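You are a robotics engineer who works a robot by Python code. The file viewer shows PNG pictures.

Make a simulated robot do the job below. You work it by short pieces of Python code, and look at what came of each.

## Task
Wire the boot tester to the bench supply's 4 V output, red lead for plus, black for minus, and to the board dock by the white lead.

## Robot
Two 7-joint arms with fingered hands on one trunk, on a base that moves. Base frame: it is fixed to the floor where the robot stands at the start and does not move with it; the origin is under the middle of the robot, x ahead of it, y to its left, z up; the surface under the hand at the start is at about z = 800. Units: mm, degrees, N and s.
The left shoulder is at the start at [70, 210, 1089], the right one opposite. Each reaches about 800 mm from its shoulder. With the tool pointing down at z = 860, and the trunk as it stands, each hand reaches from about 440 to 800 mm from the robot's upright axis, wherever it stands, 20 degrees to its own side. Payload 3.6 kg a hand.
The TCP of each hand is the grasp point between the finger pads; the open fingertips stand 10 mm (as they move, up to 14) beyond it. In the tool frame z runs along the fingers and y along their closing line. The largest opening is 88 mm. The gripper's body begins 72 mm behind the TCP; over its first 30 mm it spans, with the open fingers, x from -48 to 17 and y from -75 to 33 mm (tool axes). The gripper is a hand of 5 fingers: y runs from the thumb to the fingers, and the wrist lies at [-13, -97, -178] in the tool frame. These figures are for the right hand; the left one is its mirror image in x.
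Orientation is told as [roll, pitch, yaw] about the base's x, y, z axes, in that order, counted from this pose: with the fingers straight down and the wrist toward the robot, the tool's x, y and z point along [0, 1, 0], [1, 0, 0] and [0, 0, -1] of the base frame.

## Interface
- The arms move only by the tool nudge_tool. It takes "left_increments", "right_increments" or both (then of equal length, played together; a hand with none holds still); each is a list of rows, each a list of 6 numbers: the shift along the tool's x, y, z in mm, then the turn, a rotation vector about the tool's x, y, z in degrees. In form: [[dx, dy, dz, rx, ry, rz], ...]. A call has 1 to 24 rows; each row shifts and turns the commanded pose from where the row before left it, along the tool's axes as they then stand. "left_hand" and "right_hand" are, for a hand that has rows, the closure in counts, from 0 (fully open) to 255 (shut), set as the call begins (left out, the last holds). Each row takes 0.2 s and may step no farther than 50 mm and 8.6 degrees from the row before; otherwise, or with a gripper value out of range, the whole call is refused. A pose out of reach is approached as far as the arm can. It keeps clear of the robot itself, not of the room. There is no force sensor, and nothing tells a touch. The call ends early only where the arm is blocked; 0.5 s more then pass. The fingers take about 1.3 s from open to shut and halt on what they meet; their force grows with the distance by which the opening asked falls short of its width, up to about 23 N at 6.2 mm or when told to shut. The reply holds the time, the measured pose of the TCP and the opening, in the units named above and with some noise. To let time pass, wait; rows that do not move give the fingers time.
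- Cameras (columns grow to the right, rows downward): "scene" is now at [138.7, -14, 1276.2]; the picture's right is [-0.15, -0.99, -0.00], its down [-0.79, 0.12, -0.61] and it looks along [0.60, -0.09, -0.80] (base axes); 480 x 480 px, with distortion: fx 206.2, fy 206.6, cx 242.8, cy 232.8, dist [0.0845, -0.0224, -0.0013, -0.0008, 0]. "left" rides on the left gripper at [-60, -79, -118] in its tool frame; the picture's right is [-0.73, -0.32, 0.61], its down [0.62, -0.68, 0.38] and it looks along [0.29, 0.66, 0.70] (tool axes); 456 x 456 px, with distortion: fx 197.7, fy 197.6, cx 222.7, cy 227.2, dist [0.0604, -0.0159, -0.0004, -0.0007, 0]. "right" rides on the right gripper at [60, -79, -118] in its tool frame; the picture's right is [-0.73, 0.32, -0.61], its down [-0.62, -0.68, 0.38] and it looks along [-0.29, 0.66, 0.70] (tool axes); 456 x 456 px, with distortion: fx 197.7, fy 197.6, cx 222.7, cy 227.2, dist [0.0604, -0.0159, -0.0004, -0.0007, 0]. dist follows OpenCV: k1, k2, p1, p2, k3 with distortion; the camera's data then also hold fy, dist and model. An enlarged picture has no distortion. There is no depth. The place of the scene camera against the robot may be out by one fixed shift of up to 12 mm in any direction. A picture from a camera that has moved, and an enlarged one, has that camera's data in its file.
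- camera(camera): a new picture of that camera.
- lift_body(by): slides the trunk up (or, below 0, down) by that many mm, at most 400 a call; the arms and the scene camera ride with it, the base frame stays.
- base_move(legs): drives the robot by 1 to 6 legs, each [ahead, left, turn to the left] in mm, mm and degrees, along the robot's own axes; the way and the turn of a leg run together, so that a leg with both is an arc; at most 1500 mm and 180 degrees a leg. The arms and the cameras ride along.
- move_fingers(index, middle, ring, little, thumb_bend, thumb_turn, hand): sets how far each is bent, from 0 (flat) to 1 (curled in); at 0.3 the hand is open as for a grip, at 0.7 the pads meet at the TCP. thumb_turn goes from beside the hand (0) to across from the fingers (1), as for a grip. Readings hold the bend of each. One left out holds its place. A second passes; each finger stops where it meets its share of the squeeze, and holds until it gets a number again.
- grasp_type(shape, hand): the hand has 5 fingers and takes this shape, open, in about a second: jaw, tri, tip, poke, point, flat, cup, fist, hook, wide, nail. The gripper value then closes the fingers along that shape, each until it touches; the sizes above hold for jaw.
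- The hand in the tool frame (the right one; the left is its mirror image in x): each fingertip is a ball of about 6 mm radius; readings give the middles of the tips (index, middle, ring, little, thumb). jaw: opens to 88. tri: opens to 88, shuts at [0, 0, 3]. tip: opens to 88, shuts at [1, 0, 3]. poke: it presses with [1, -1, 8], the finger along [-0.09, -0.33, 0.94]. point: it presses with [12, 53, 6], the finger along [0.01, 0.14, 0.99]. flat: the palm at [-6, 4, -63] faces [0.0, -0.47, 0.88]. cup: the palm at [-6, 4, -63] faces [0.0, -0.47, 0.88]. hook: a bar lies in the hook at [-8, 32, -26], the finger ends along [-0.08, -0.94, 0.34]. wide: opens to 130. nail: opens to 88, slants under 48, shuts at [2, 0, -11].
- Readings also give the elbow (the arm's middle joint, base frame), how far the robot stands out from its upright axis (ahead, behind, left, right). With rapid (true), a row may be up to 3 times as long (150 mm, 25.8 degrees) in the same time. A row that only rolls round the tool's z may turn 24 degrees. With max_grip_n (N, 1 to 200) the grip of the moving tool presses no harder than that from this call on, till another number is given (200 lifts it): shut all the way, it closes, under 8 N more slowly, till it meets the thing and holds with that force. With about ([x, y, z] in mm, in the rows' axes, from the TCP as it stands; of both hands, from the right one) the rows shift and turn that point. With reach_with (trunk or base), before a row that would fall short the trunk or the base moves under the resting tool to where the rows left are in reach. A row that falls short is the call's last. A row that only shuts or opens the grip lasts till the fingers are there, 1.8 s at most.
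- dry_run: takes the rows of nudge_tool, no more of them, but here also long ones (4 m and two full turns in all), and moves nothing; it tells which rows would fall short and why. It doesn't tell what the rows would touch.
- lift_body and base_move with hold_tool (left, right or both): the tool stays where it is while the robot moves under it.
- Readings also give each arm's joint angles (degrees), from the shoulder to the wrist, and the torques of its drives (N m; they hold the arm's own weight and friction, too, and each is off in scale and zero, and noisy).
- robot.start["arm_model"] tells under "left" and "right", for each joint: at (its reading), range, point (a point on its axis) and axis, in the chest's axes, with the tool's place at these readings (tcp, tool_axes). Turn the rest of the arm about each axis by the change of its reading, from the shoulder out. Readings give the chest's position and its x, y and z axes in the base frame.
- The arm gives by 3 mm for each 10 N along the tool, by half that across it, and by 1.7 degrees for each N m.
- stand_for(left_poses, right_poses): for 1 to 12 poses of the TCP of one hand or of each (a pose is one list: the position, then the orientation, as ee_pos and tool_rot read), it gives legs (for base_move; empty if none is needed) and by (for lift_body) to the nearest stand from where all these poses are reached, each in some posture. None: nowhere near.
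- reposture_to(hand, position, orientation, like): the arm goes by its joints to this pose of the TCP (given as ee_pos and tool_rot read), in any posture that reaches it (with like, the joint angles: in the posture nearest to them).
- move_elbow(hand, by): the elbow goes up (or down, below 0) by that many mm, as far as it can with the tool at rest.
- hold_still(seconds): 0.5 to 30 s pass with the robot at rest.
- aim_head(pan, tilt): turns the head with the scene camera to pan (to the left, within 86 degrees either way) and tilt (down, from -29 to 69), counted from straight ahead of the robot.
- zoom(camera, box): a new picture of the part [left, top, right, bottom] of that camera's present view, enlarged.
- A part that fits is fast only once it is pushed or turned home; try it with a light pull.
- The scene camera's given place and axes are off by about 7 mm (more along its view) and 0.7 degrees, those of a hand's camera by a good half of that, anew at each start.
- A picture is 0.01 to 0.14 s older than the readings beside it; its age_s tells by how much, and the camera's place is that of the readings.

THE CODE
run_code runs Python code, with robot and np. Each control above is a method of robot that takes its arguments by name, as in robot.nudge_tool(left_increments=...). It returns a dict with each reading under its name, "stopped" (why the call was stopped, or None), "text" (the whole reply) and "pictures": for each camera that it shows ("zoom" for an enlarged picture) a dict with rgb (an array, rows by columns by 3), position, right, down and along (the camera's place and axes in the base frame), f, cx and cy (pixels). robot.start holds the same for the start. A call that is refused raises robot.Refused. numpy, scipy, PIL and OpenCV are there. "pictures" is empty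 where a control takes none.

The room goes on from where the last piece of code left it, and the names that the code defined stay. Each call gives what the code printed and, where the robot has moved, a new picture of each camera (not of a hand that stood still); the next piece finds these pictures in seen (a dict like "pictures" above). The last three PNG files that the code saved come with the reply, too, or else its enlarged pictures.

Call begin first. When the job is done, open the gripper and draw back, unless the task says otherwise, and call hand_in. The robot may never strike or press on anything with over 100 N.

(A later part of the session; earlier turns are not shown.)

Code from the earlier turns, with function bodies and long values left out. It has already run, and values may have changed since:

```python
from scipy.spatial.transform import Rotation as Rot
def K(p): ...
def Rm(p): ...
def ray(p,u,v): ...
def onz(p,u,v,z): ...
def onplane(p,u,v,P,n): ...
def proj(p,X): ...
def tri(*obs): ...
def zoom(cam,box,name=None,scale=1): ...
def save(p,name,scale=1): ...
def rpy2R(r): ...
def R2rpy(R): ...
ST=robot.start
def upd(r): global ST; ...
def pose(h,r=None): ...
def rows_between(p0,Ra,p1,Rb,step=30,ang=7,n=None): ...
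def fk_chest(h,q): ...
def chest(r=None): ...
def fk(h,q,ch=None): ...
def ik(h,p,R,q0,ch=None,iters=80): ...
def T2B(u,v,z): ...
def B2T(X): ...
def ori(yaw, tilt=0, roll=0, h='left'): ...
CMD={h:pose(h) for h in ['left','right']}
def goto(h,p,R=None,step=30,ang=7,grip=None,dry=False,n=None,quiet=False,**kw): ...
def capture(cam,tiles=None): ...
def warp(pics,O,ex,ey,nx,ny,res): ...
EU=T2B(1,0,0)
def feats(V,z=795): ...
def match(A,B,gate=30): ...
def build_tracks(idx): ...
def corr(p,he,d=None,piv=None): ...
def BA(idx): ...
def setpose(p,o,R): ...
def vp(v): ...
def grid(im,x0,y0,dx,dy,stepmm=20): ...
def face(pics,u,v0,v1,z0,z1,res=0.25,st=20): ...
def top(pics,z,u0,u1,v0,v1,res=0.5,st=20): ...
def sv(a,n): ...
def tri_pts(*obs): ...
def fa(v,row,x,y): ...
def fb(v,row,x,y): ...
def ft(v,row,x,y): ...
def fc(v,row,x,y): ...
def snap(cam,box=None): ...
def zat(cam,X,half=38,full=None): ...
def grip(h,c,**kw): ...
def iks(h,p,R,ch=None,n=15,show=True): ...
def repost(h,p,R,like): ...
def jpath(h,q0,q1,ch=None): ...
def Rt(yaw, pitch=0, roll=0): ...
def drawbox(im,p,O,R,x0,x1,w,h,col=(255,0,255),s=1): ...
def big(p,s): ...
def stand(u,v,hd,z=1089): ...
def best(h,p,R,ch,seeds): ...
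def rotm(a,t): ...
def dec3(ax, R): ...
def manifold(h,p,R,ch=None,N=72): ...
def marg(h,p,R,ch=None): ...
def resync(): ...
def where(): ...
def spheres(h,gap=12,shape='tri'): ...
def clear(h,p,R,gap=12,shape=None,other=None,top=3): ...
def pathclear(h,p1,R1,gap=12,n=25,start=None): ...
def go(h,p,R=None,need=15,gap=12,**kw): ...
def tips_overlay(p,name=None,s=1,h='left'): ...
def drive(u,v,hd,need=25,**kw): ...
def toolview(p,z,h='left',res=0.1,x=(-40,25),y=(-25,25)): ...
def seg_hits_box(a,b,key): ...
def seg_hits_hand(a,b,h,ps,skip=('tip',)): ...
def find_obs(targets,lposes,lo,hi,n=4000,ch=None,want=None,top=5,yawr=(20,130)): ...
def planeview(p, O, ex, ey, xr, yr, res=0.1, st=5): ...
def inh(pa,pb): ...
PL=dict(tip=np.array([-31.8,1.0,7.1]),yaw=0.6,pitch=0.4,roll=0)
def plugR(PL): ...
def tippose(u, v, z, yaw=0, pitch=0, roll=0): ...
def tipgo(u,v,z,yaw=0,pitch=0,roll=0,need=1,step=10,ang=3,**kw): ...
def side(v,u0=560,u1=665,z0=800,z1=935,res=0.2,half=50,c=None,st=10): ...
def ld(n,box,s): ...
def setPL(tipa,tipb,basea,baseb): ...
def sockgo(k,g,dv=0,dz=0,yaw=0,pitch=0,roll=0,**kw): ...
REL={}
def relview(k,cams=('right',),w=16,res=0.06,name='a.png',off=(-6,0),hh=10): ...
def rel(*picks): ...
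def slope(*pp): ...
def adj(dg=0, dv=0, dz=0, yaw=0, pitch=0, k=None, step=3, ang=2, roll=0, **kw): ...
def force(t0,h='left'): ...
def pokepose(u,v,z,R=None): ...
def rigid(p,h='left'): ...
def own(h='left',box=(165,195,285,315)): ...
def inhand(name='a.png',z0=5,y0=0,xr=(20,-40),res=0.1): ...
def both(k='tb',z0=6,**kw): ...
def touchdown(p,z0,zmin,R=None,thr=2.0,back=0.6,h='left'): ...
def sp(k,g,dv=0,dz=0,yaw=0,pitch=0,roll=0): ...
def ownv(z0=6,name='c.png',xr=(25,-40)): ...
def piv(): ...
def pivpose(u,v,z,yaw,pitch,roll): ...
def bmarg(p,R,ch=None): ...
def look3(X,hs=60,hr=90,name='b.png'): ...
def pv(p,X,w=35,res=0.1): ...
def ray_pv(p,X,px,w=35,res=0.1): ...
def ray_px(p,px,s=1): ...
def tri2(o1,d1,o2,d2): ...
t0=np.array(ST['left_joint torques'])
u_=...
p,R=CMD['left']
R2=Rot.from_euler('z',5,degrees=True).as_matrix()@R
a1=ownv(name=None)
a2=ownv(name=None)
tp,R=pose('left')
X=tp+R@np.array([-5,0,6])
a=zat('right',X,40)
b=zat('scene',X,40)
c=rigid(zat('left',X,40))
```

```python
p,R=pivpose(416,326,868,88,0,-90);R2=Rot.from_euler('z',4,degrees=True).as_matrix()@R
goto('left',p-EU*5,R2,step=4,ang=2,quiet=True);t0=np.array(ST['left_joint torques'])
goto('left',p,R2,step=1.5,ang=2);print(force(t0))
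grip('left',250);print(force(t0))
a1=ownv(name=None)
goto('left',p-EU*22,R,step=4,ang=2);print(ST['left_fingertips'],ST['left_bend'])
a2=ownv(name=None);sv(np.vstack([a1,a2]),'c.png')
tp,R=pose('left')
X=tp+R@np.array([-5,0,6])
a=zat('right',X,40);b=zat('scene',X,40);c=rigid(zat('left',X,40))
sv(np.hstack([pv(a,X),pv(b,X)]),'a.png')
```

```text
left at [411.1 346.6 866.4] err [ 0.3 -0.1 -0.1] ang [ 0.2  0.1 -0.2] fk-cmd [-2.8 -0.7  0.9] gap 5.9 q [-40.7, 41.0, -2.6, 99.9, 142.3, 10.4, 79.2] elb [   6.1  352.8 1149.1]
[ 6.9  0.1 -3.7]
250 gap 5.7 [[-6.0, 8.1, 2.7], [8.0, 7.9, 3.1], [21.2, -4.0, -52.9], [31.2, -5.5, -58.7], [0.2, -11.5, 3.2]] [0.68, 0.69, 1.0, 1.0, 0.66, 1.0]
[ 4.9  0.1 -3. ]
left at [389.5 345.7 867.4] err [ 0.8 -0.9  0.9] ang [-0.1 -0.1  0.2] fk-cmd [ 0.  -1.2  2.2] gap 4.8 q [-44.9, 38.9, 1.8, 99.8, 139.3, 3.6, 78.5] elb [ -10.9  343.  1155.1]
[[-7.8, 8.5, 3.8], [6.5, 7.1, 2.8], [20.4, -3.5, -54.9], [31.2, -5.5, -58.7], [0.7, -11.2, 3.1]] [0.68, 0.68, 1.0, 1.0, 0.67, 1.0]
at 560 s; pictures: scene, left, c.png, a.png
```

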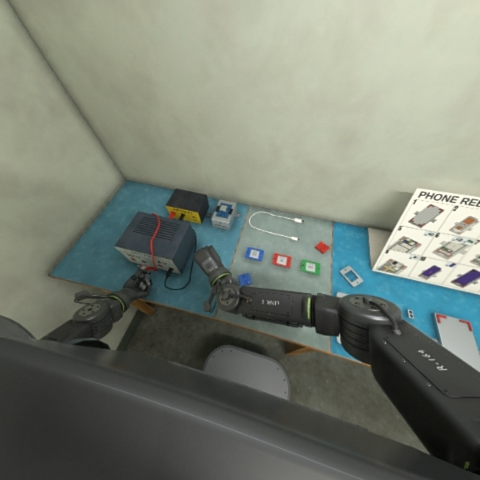

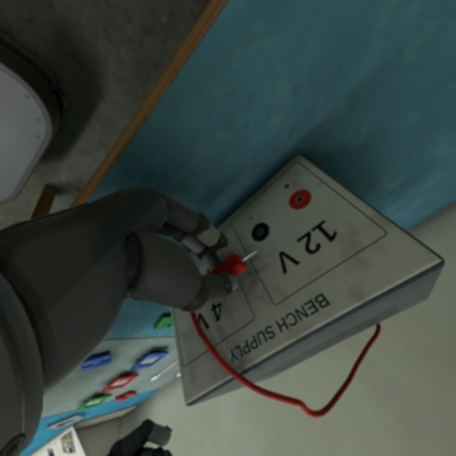

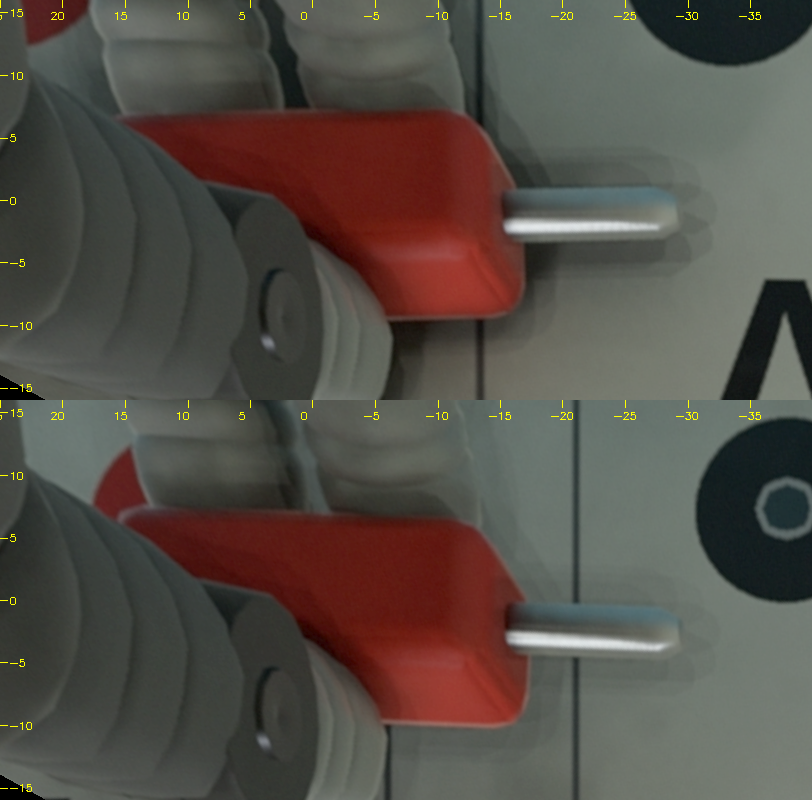

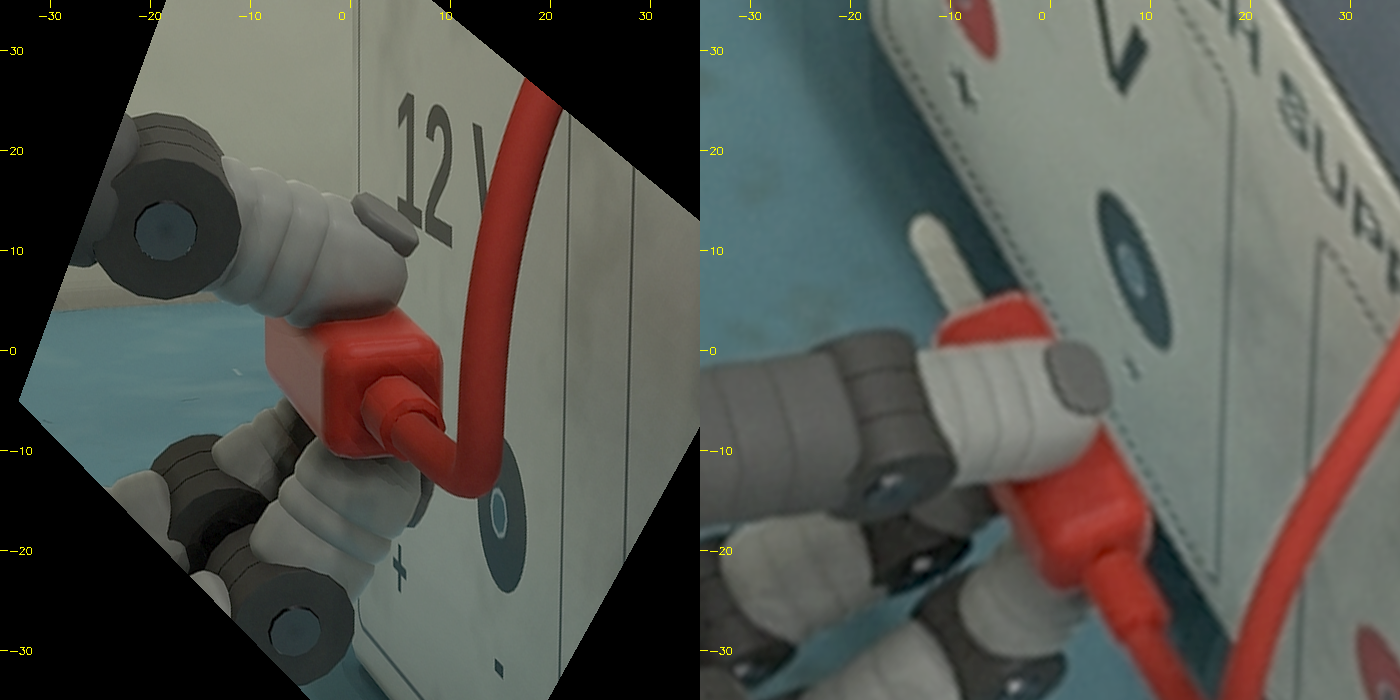

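```python
PL.update(tip=np.array([-30.,-2.3,5.]),yaw=-1,pitch=-1,roll=0)
SEQ=[(378,324,862,80,0,-88),(366,322,856,52,0,-78),(362,320,849,26,0,-68)]
prev=CMD['left'];rows=[]
for a in SEQ+[(361,320,843,-2,0,-60)]:
    p,R=pivpose(*a);rows+=rows_between(prev[0],prev[1],p,R,n=5);prev=(p,R)
print(robot.dry_run(left_increments=rows)['text'][:200])
ims=[]
for a in SEQ:
    go('left',*pivpose(*a),need=8,step=6,ang=4);ims.append(ownv(name=None))
sv(np.vstack(ims),'c.png');look3(T2B(385,325,870),45,80,'b.png')
```

```text
every row is in reach
left fingertips at the last pose, as now bent (base frame): [[490.0, 137.0, 835.0], [478.0, 144.0, 836.0], [485.0, 189.0, 876.0], [477.0, 196.0, 879.0], [478.0, 133.0, 852.0]]
left at [377.4 343.9 859.1] err [ 1.2 -1.8 -1.3] ang [ 0.2 -0.3 -0.3] fk-cmd [-0.7 -1.4  1.8] gap 3.9 q [-46.6, 42.5, 2.7, 96.5, 138.4, -6.5, 77.8] elb [  -7.4  359.2 1167.5]
left at [374.4 340.7 855.3] err [ 0.  -1.4 -0.1] ang [ 0.1  0.1 -0.3] fk-cmd [-0.5  0.3  1.3] gap 5.1 q [-41.0, 62.9, -8.3, 90.0, 133.8, -22.3, 80.7] elb [  64.8  421.6 1216.3]
left at [379.4 335.4 850.8] err [1.1 1.  1.4] ang [ 0.2 -0.  -0.2] fk-cmd [-0.1  0.5  1. ] gap 5.1 q [-20.9, 70.1, -25.3, 84.9, 115.7, -37.5, 84.2] elb [ 121.5  437.  1227.6]
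at 565 s; pictures: scene, left, c.png, b.png
```

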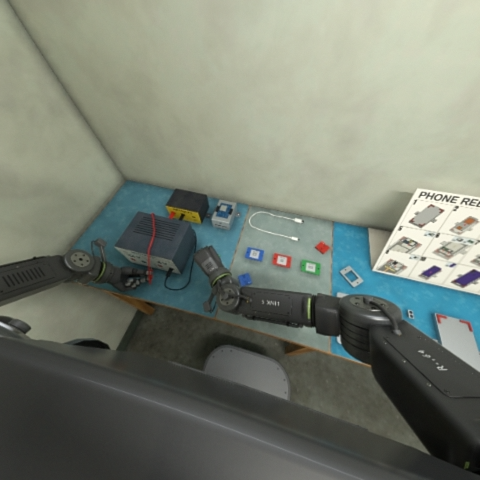

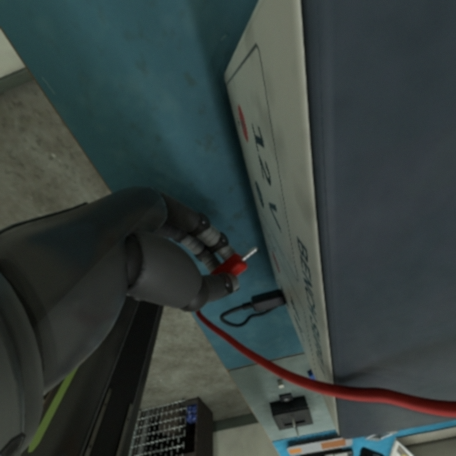

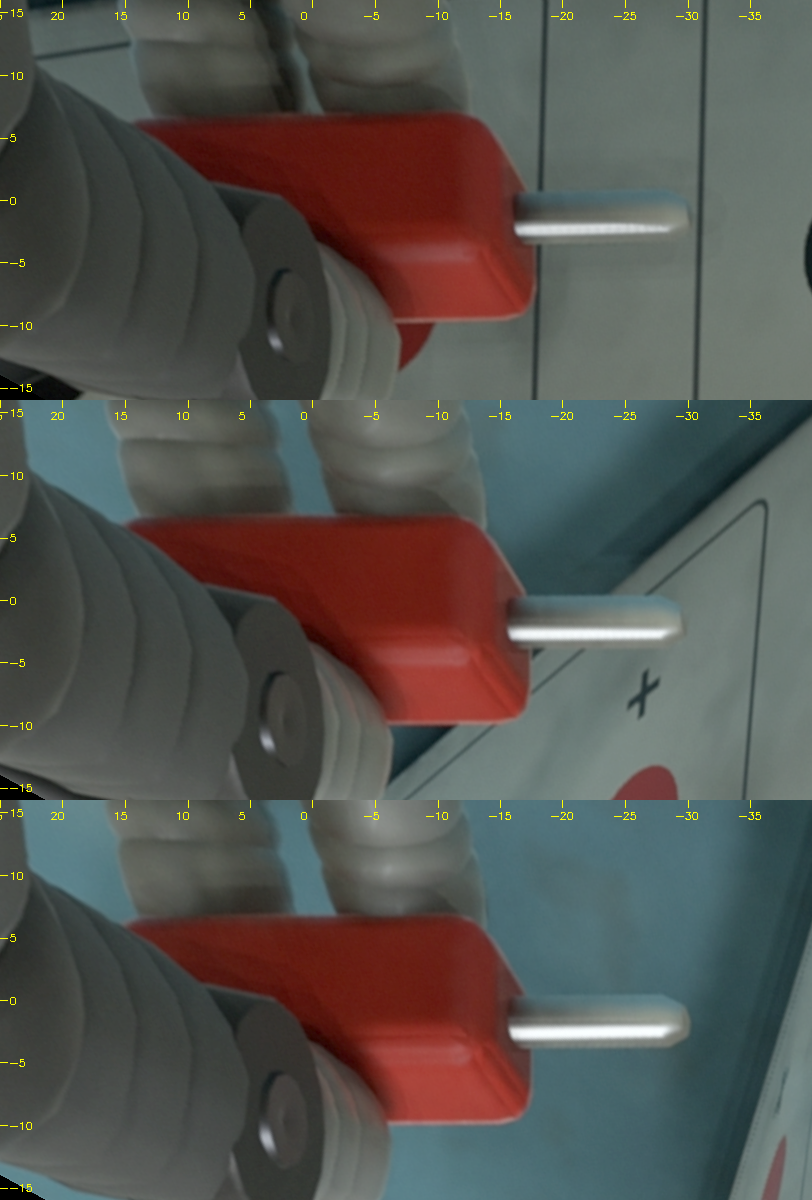

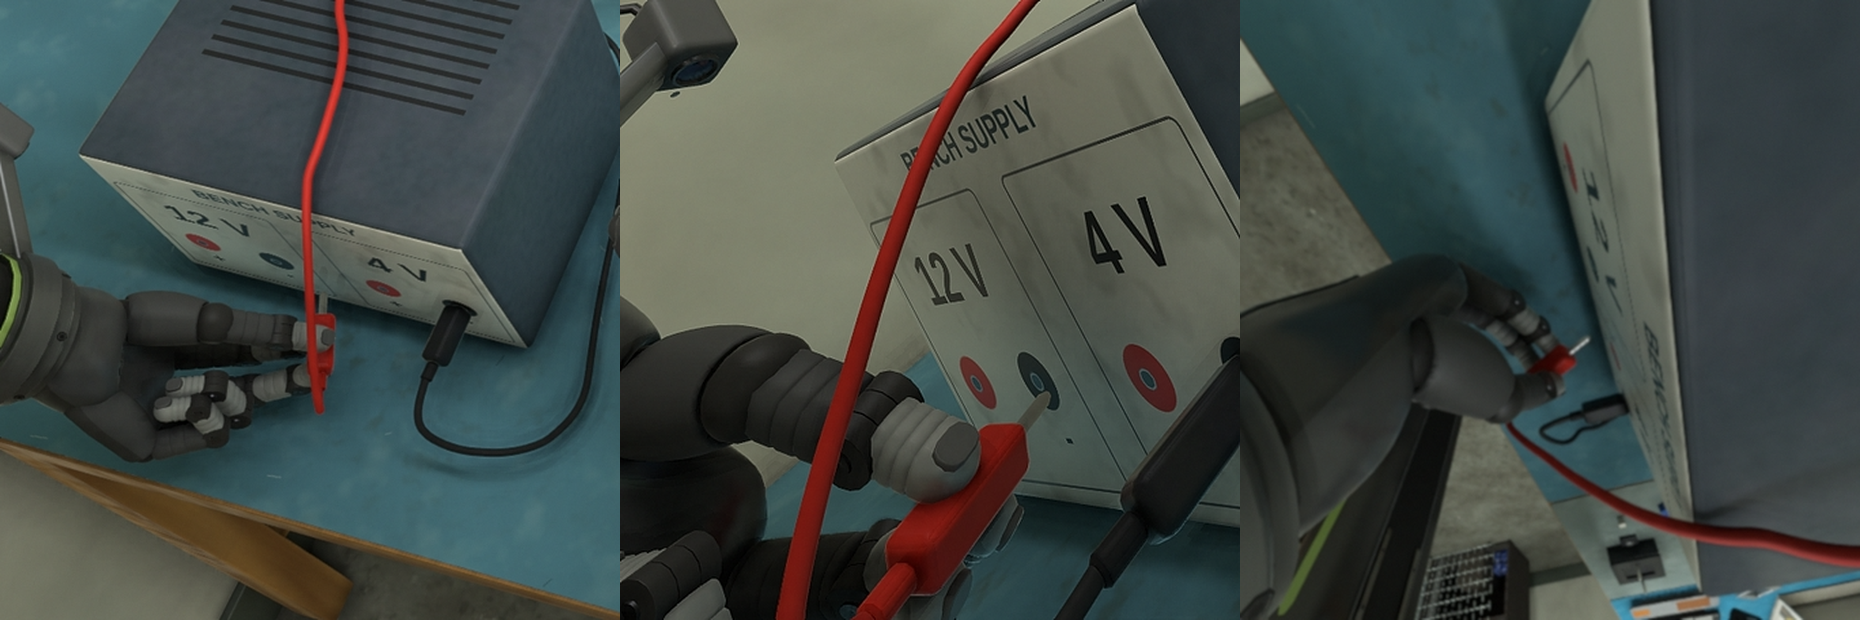

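```python
sockgo('sr',8,0,0.5,0,0,-60,need=5,step=4,ang=4)
tp,R=pose('left');X=tp+R@np.array([-18,0,5])
a=zat('right',X,40);b=zat('scene',X,40);c=rigid(zat('left',X,40))
sv(np.hstack([pv(a,X),pv(b,X)]),'a.png');save(c,'b.png',1.5);ownv()
```

```text
left at [384.9 326.5 842.8] err [1.  0.6 0.1] ang [ 0.2 -0.2 -0. ] fk-cmd [-0.3  0.7  1. ] gap 4.5 q [-2.9, 66.3, -34.1, 80.7, 95.4, -55.3, 76.9] elb [ 151.2  425.8 1203. ]
at 568 s; pictures: scene, left, a.png, b.png, c.png
```

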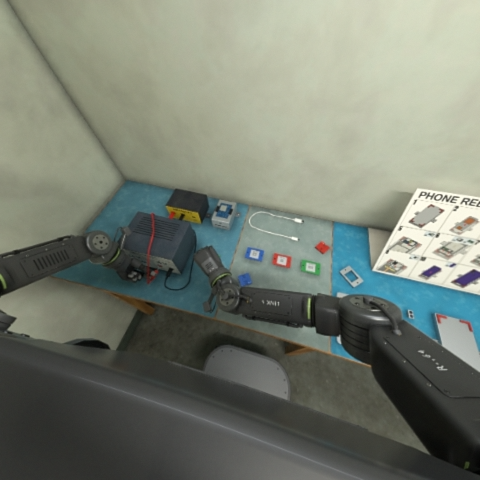

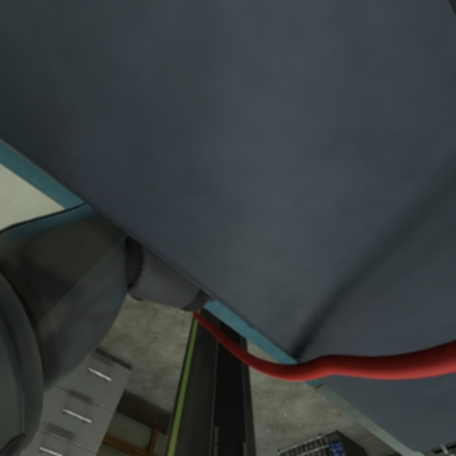

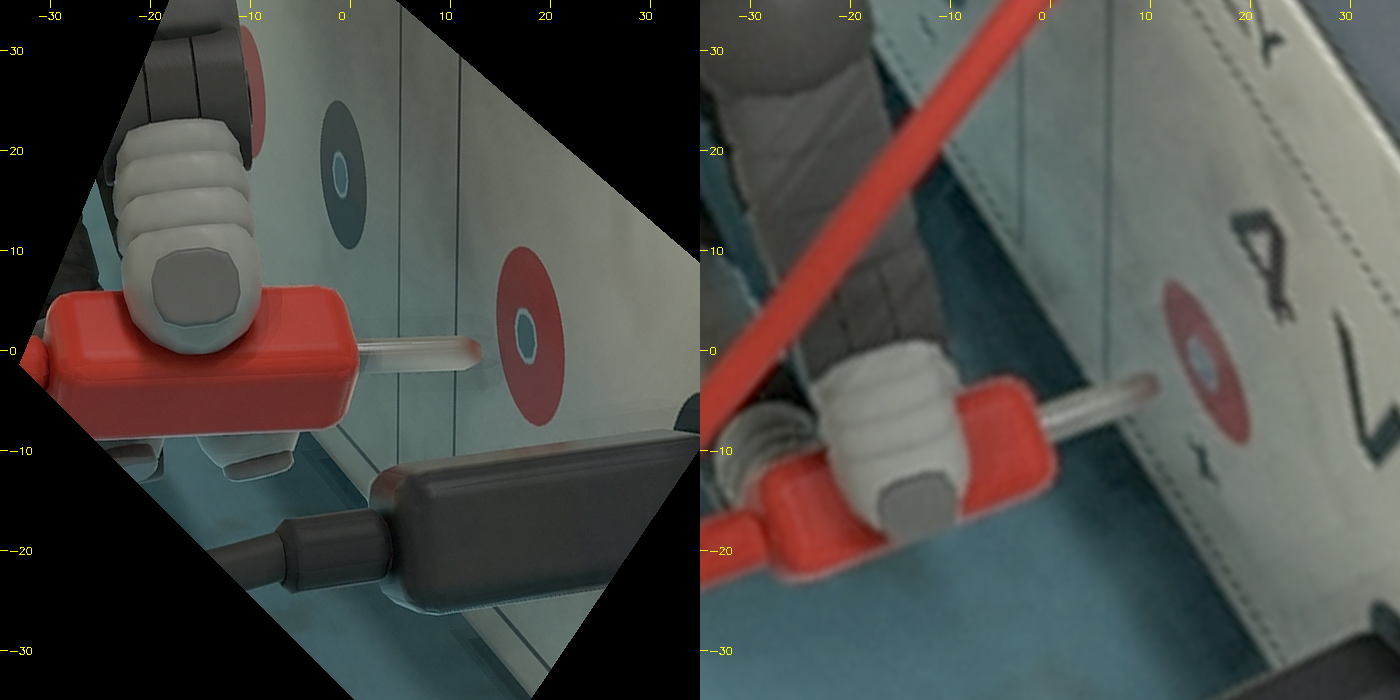

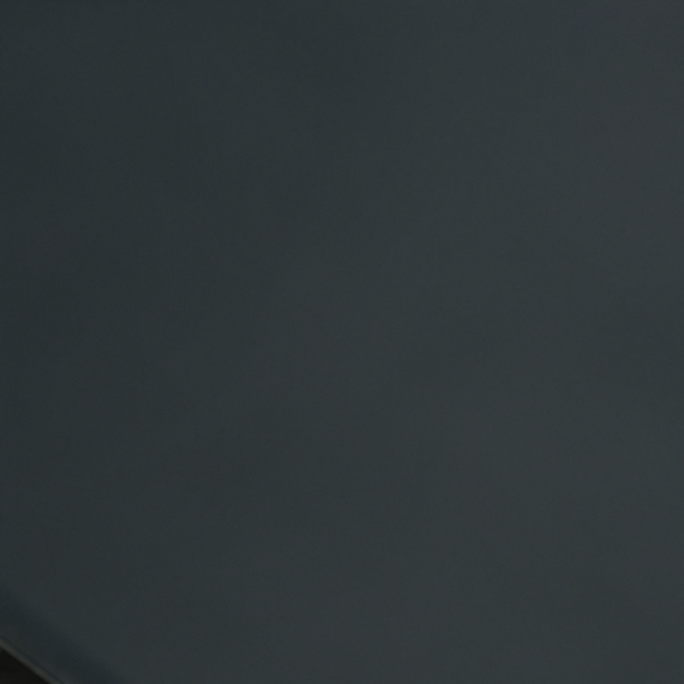

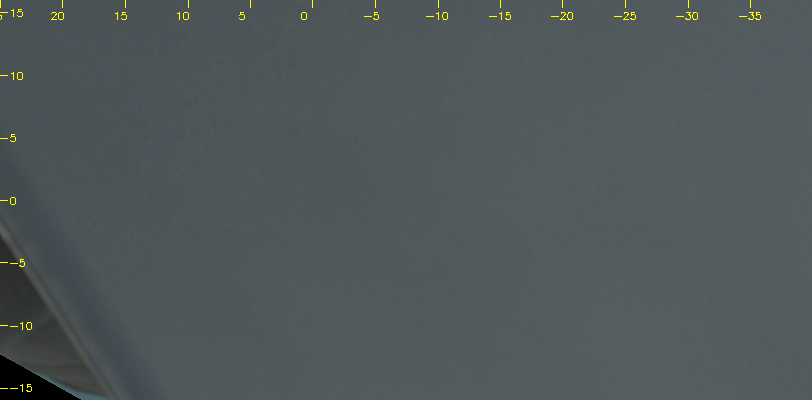

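```python
relview('sr',cams=('right','scene'),w=22,hh=14,res=0.06,off=(-12,-3));print([np.round(np.array(c[:3]),2).tolist() for c in REL['c']],[c[3] for c in REL['c']],REL['W'])
def dirfrom(*segs):
    # segs: per view ((x0,y0),(x1,y1)) pixel coordinates within that view, rear then front
    N=[]
    for (e1,e2,d,D),(s,t) in zip(REL['c'],segs):
        f=lambda q:d*D+e1*(REL['off'][0]-REL['w']+q[0]*REL['res'])+e2*(REL['off'][1]+REL['hh']-q[1]*REL['res'])
        N.append(np.cross(f(s),f(t)))
    x=np.cross(N[0],N[1]);x/=np.linalg.norm(x);x*=np.sign(x[0]);print('yaw %.1f pitch(nose down) %.1f'%(np.degrees(np.arctan2(x[1],x[0])),-np.degrees(np.arcsin(x[2]))));return x
```

```text
[[[0.93, -0.36, 0.0], [0.12, 0.32, 0.94], [0.34, 0.88, -0.34]], [[0.87, -0.49, 0.0], [0.42, 0.74, 0.53], [0.26, 0.46, -0.85]]] [np.float64(255.62748985662753), np.float64(796.0049770637261)] 733
at 568 s; pictures: a.png
```

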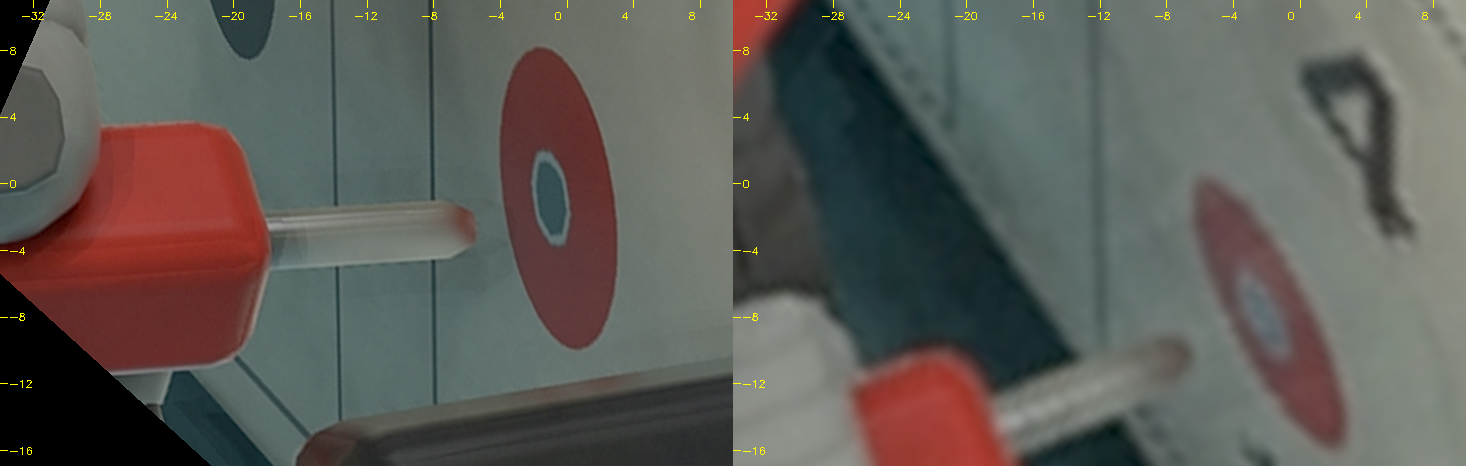

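```python
x=rel(((552,198),(472,228)),((1268,314),(1188,353)))
slope(((271,240),(445,229)),((1000,425),(1175,358)))
print(clear('left',*CMD['left'],10))
```

```text
gap 4.96 dv 0.77 dz -1.54 res [-0.11, -0.01, 0.11, 0.03]
yaw -3.8 pitch(down) 2.7
[(14.9, 'supply', 'thb'), (21.9, 'table', 'f'), (195.9, 'tester', 'cam')]
at 568 s; pictures: none, as the robot has not moved
```

```python
t0=np.array(ST['left_joint torques'])
adj(3.5,-0.8,1.5,2,-1.7,k='sr');print(force(t0))
relview('sr',cams=('right','scene'),w=15,hh=10,res=0.04,off=(-7,-3))
```

```text
left at [388.7 321.6 843.6] err [ 1.6 -2.3  0.3] ang [-0.  -0.2 -0.2] fk-cmd [-0.5  0.7  1.4] gap 4.4 q [-4.5, 66.9, -33.4, 82.1, 95.9, -52.4, 78.0] elb [ 148.9  429.9 1206.4]
[ 0.5 -0.2 -1.4]
at 569 s; pictures: scene, left, a.png
```

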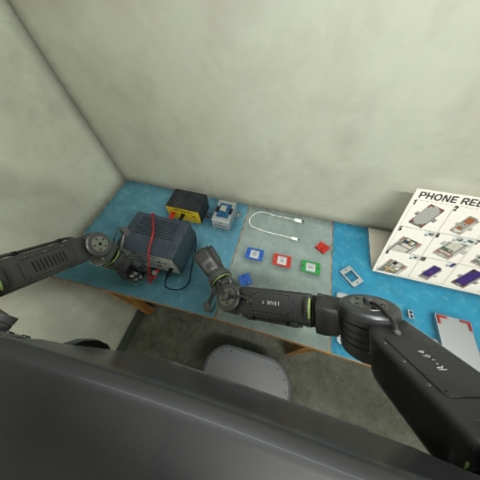

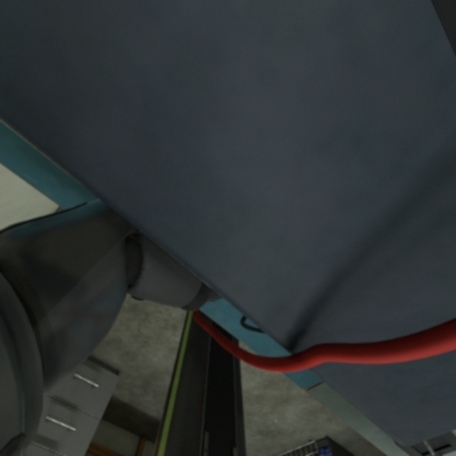

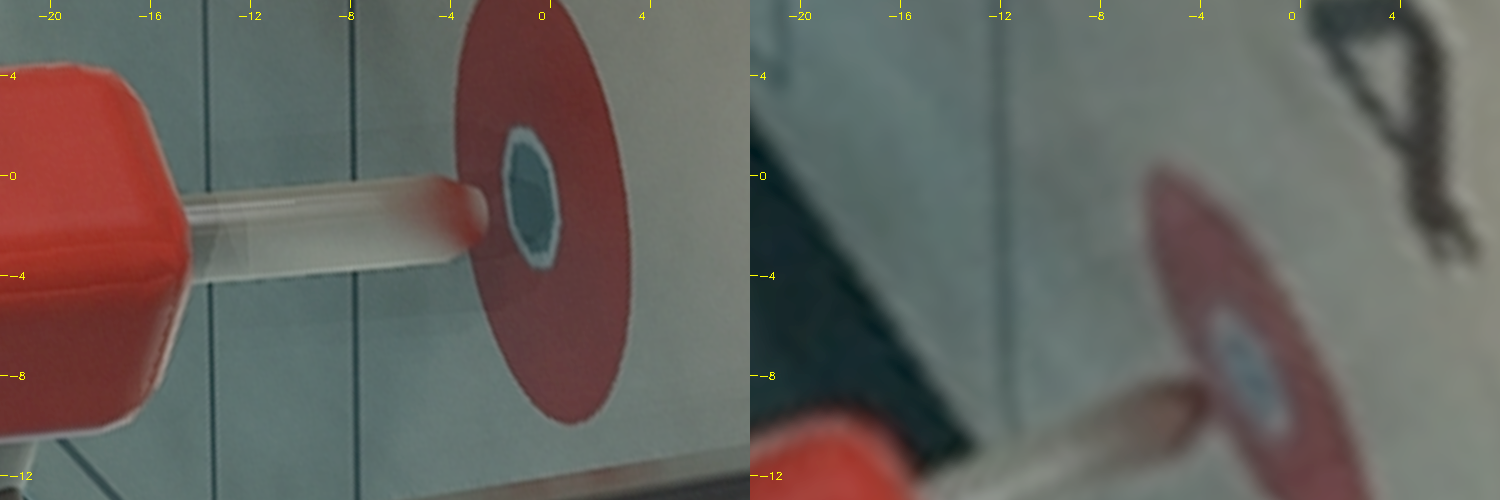

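```python
x=rel(((532,197),(482,214)),((1252,374),(1205,400)))
adj(4.2,float(np.clip(-x[1],-0.8,0.8)),float(np.clip(-x[2],-0.8,0.8)),0,0,k='sr',step=1.5);print(force(t0))
relview('sr',cams=('right','scene'),w=15,hh=10,res=0.04,off=(-7,-3))
```

```text
gap 2.09 dv 0.12 dz -0.49 res [0.0, 0.0, -0.0, -0.0]
left at [392.3 323.7 844.1] err [1.  0.  0.3] ang [-0.  -0.2 -0.2] fk-cmd [-0.2  0.1  2. ] gap 5.0 q [-3.6, 66.5, -33.5, 81.8, 95.5, -53.0, 78.3] elb [ 152.2  426.1 1205.4]
[ 0.8 -0.7  0.8]
at 570 s; pictures: scene, left, a.png
```

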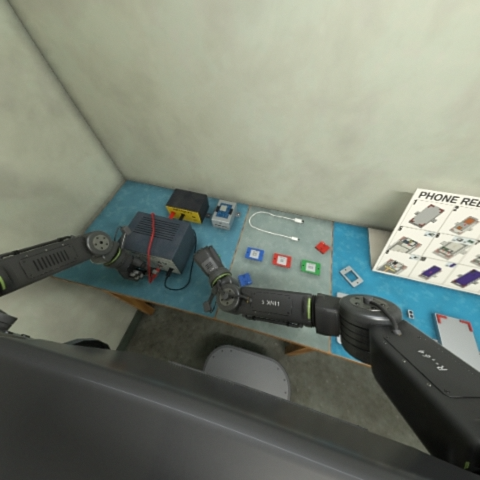

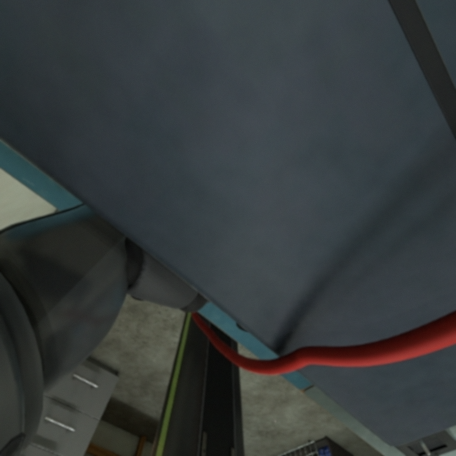

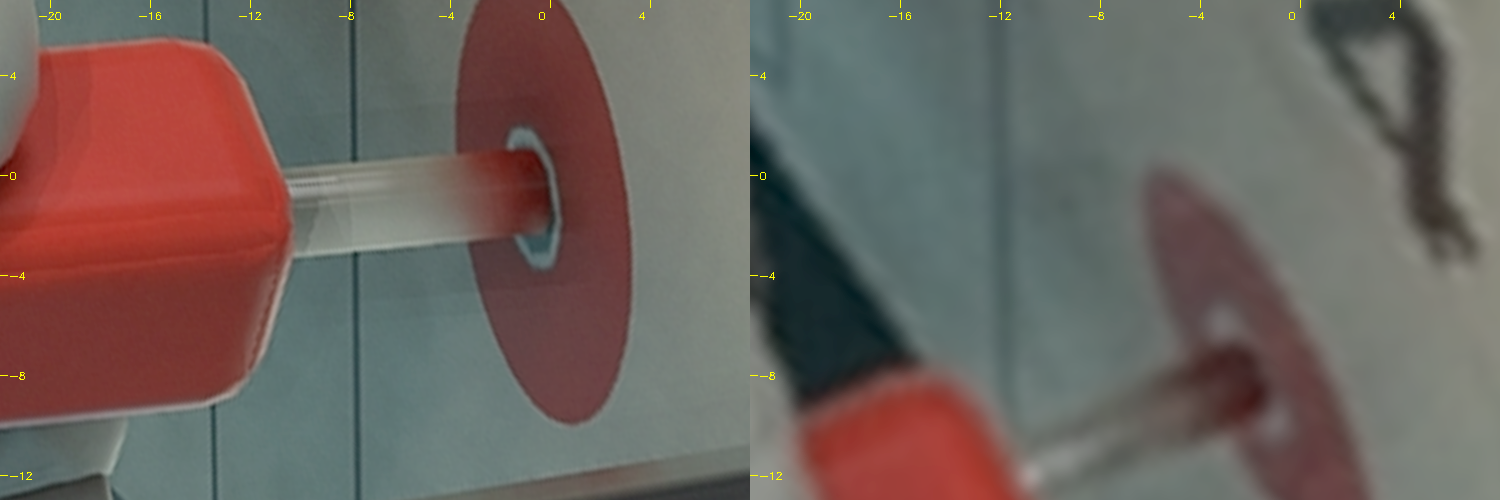

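```python
for i in range(3):
    adj(2,0,-0.1,0,0,k='sr',quiet=True);F=force(t0);print(F,B2T(pose('left')[0]),ST['left_finger_gap'],clear('left',*pose('left'),10)[0])
    if F[0]>6:break
relview('sr',cams=('right','scene'),w=15,hh=10,res=0.04,off=(-7,-3));look3(T2B(410,345,880),45,70,'b.png')
```

```text
[ 1.5 -0.3  0.5] [393.4 322.4 844.2] 5.0 (9.0, 'supply', 'thb')
[ 3.3 -0.5 -0.3] [395.1 323.3 843.2] 4.9 (7.2, 'supply', 'thb')
[ 3.3 -1.   0.7] [396.5 322.1 842.8] 5.0 (5.5, 'supply', 'thb')
at 572 s; pictures: scene, left, a.png, b.png
```

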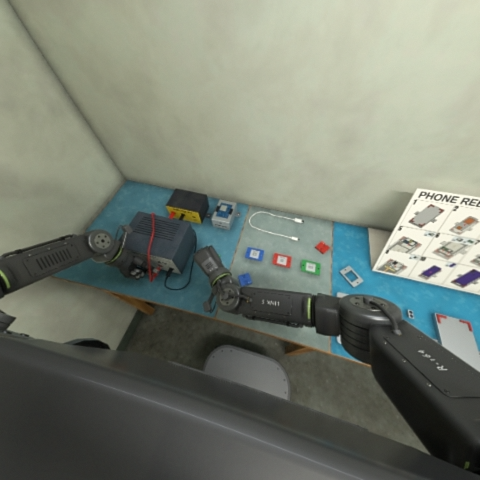

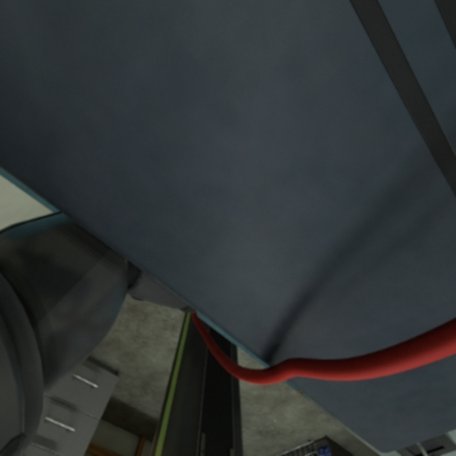

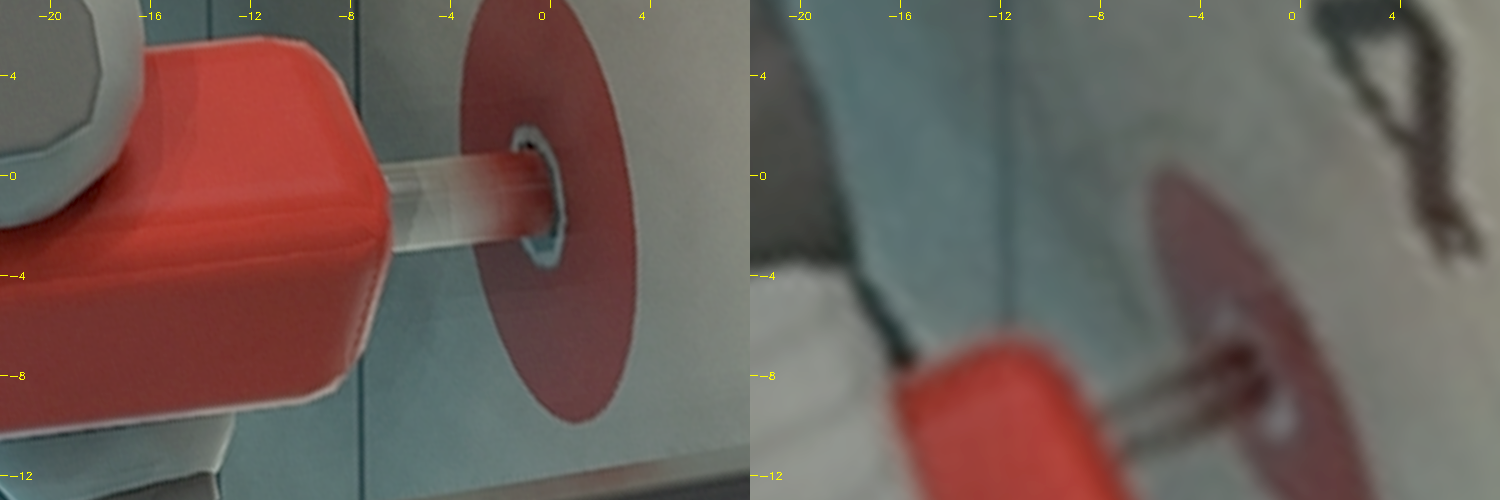

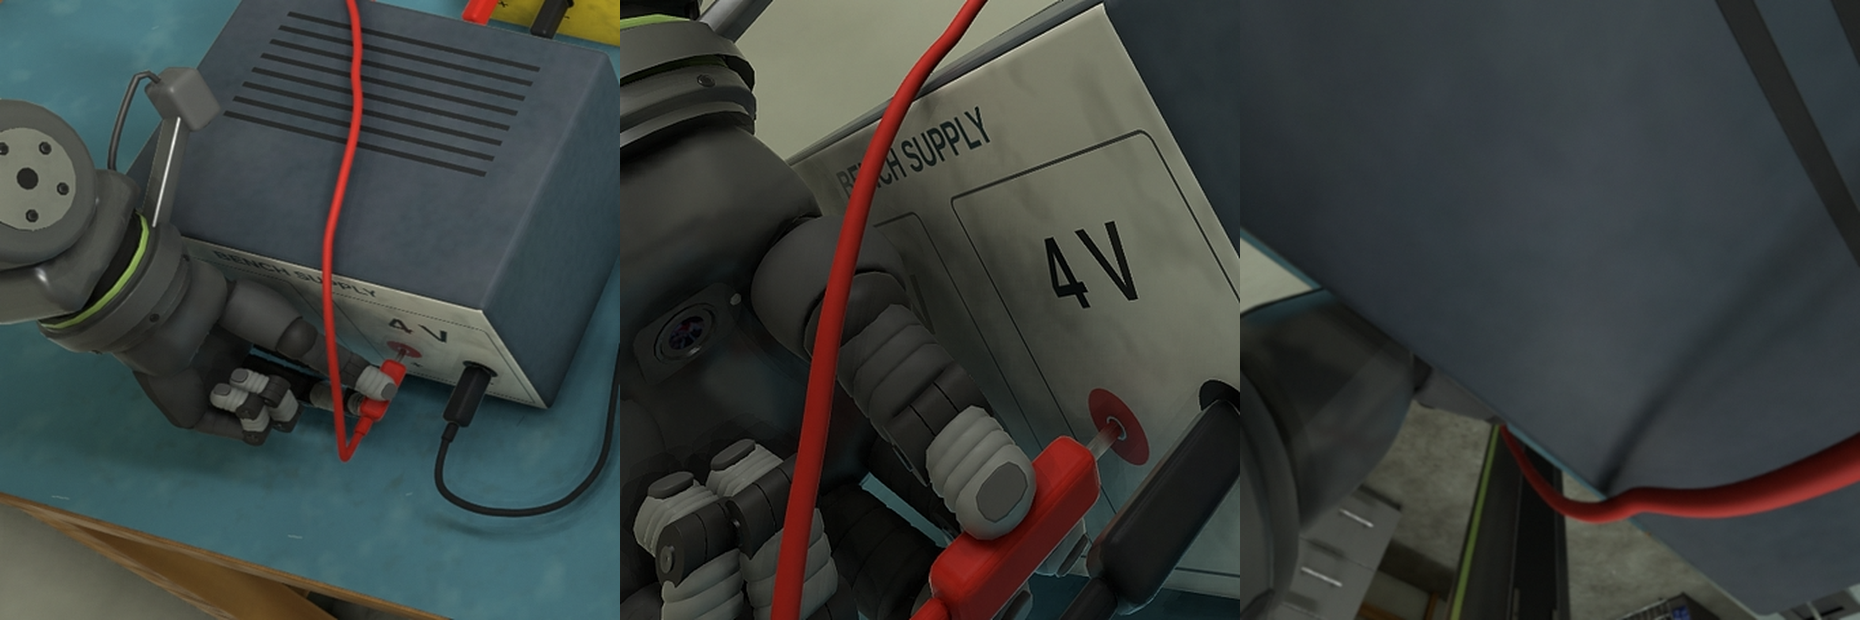

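```python
for i in range(3):
    adj(2,0,0,0,0,k='sr',quiet=True);F=force(t0);print(F,B2T(pose('left')[0]),ST['left_finger_gap'],clear('left',*pose('left'),10)[0])
    if F[0]>7.5:break
relview('sr',cams=('right','scene'),w=20,hh=12,res=0.055,off=(-13,-3))
```

```text
[ 4.1 -0.5  0.3] [398.5 323.4 844.1] 4.5 (3.7, 'supply', 'thb')
[ 6.1 -1.1  0.7] [399.7 322.6 844.5] 4.2 (2.4, 'supply', 'thb')
[ 7.8 -1.2  0.6] [401.1 323.  843.4] 4.7 (0.9, 'supply', 'thb')
at 574 s; pictures: scene, left, a.png
```

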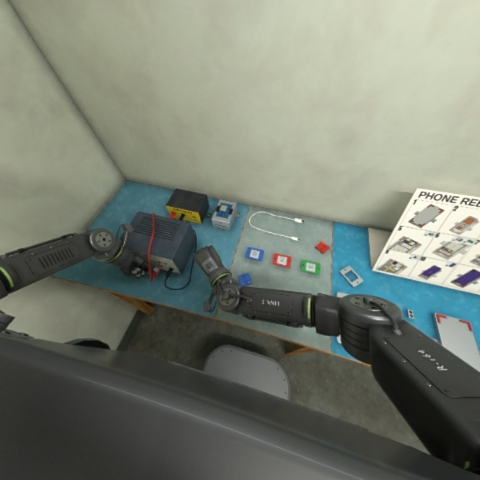

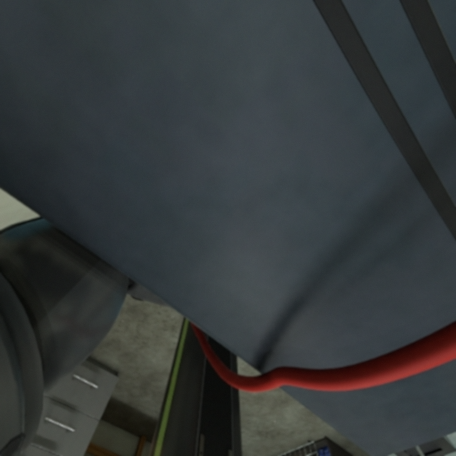

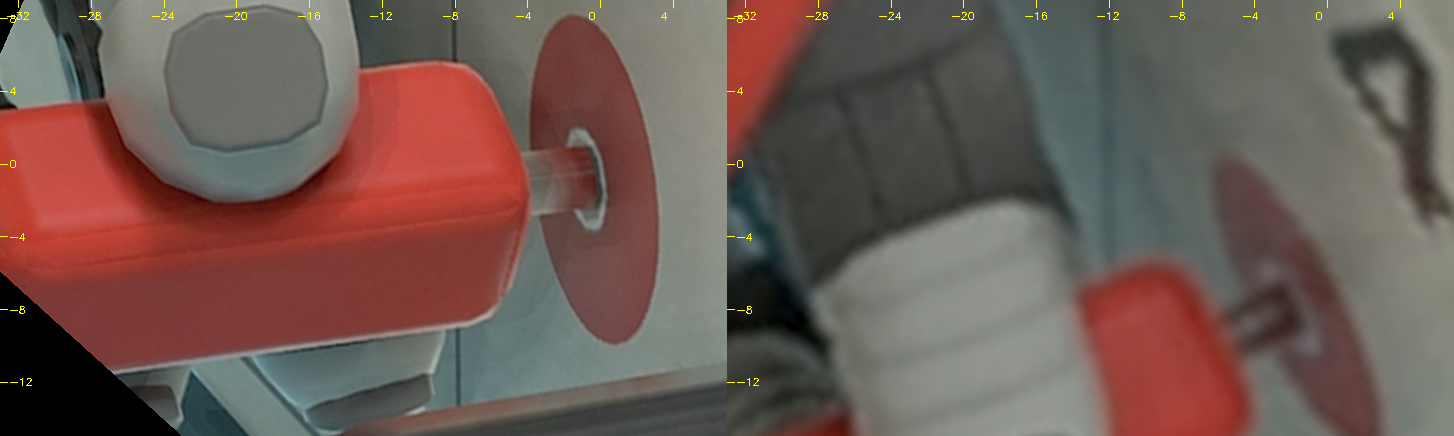

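```python
for i in range(3):
    adj(-1.6,0,0,0,0,k='sr',quiet=True);F=force(t0);print(F,B2T(pose('left')[0]))
    if F[0]<2:break
grip('left',190)
a=relview('sr',cams=('right','scene'),w=24,hh=14,res=0.07,off=(-15,-3),name=None)
p,R=CMD['left'];q=p+R@np.array([2.0,-0.8,2.5]);R2=R@Rot.from_euler('y',-8,degrees=True).as_matrix()
print(clear('left',q,R2,22),clear('left',q+EU*8,R2,10))
go('left',q,R2,need=-2,gap=22,step=2,ang=2)
b=relview('sr',cams=('right','scene'),w=24,hh=14,res=0.07,off=(-15,-3),name=None);sv(np.vstack([a,b]),'a.png')
```

```text
[ 6.7 -1.4  2.3] [401.  322.8 843.9]
[ 4.  -0.5  1.8] [399.6 321.8 842.2]
[-0.2 -1.3  2.3] [399.6 323.3 842.6]
190 gap 23.4 [[-7.2, 16.6, 4.2], [8.2, 17.6, 2.3], [21.0, -5.8, -47.3], [31.1, -7.3, -51.7], [-0.4, -17.7, 2.2]] [0.59, 0.6, 0.95, 0.97, 0.59, 1.0]
[(8.9, 'supply', 'tip'), (18.5, 'table', 'f'), (209.4, 'tester', 'cam')] [(0.9, 'supply', 'tip'), (21.6, 'table', 'f'), (202.4, 'tester', 'cam')]
left at [397.2 320.1 843.2] err [ 0.7 -0.8  0.2] ang [ 0.1  0.1 -0.2] fk-cmd [-0.9 -0.8  0.6] gap 23.4 q [-8.9, 67.8, -31.6, 85.2, 96.2, -43.9, 83.7] elb [ 138.4  428.8 1213. ]
at 579 s; pictures: scene, left, a.png
```

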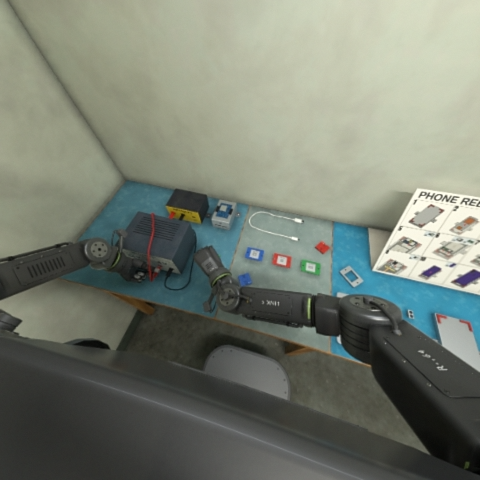

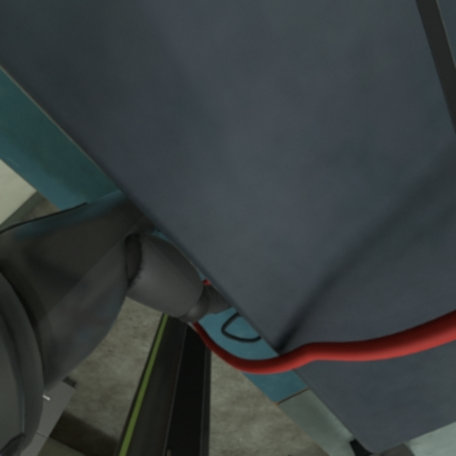

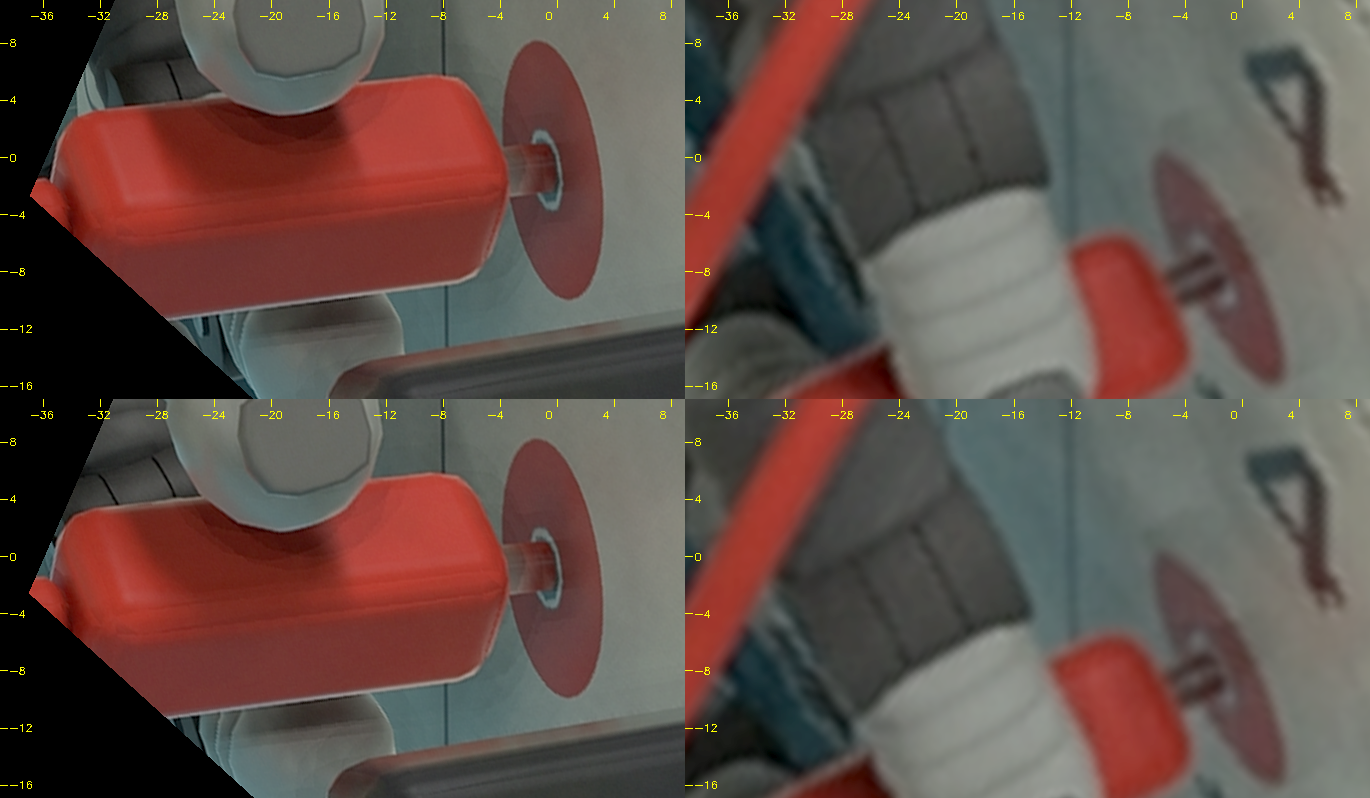

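```python
t0=np.array(ST['left_joint torques'])
grip('left',222);grip('left',246);print(force(t0))
ims=[]
for i in range(6):
    adj(2.0,0,0,0,0,k='sr',quiet=True);F=force(t0);print(F,'TCP',B2T(pose('left')[0]),ST['left_finger_gap'])
    ims.append(relview('sr',w=14,hh=9,res=0.06,off=(-9,-1),name=None))
    if F[0]>15:break
while len(ims)<6: ims.append(ims[-1]*0)
sv(np.vstack([np.hstack(ims[:3]),np.hstack(ims[3:6])]),'a.png')
```

```text
222 gap 11.8 [[-6.9, 8.3, 2.7], [6.9, 9.9, 1.8], [21.1, -5.0, -49.1], [30.2, -7.0, -54.2], [0.1, -11.1, 1.6]] [0.67, 0.68, 0.97, 0.98, 0.64, 1.0]
246 gap 6.6 [[-5.8, 9.0, 3.6], [7.4, 8.0, 2.8], [21.1, -4.3, -53.5], [30.9, -5.7, -59.1], [-0.2, -11.2, 1.1]] [0.67, 0.69, 1.0, 1.0, 0.65, 1.0]
[ 0.1 -0.3 -0.7]
[ 5.8 -1.8 -1.1] TCP [397.5 320.8 842.4] 7.2
[ 8.  -1.7 -1.3] TCP [398.  320.9 842.8] 6.6
[ 9.7 -1.9 -0.7] TCP [399.  320.  842.5] 7.7
[11.6 -2.1  0.4] TCP [401.  320.7 842.4] 6.7
[ 8.6 -1.4 -1.2] TCP [405.6 319.4 841.9] 6.8
[10.1 -2.  -0.2] TCP [405.5 319.6 842.3] 7.4
at 586 s; pictures: scene, left, a.png
```

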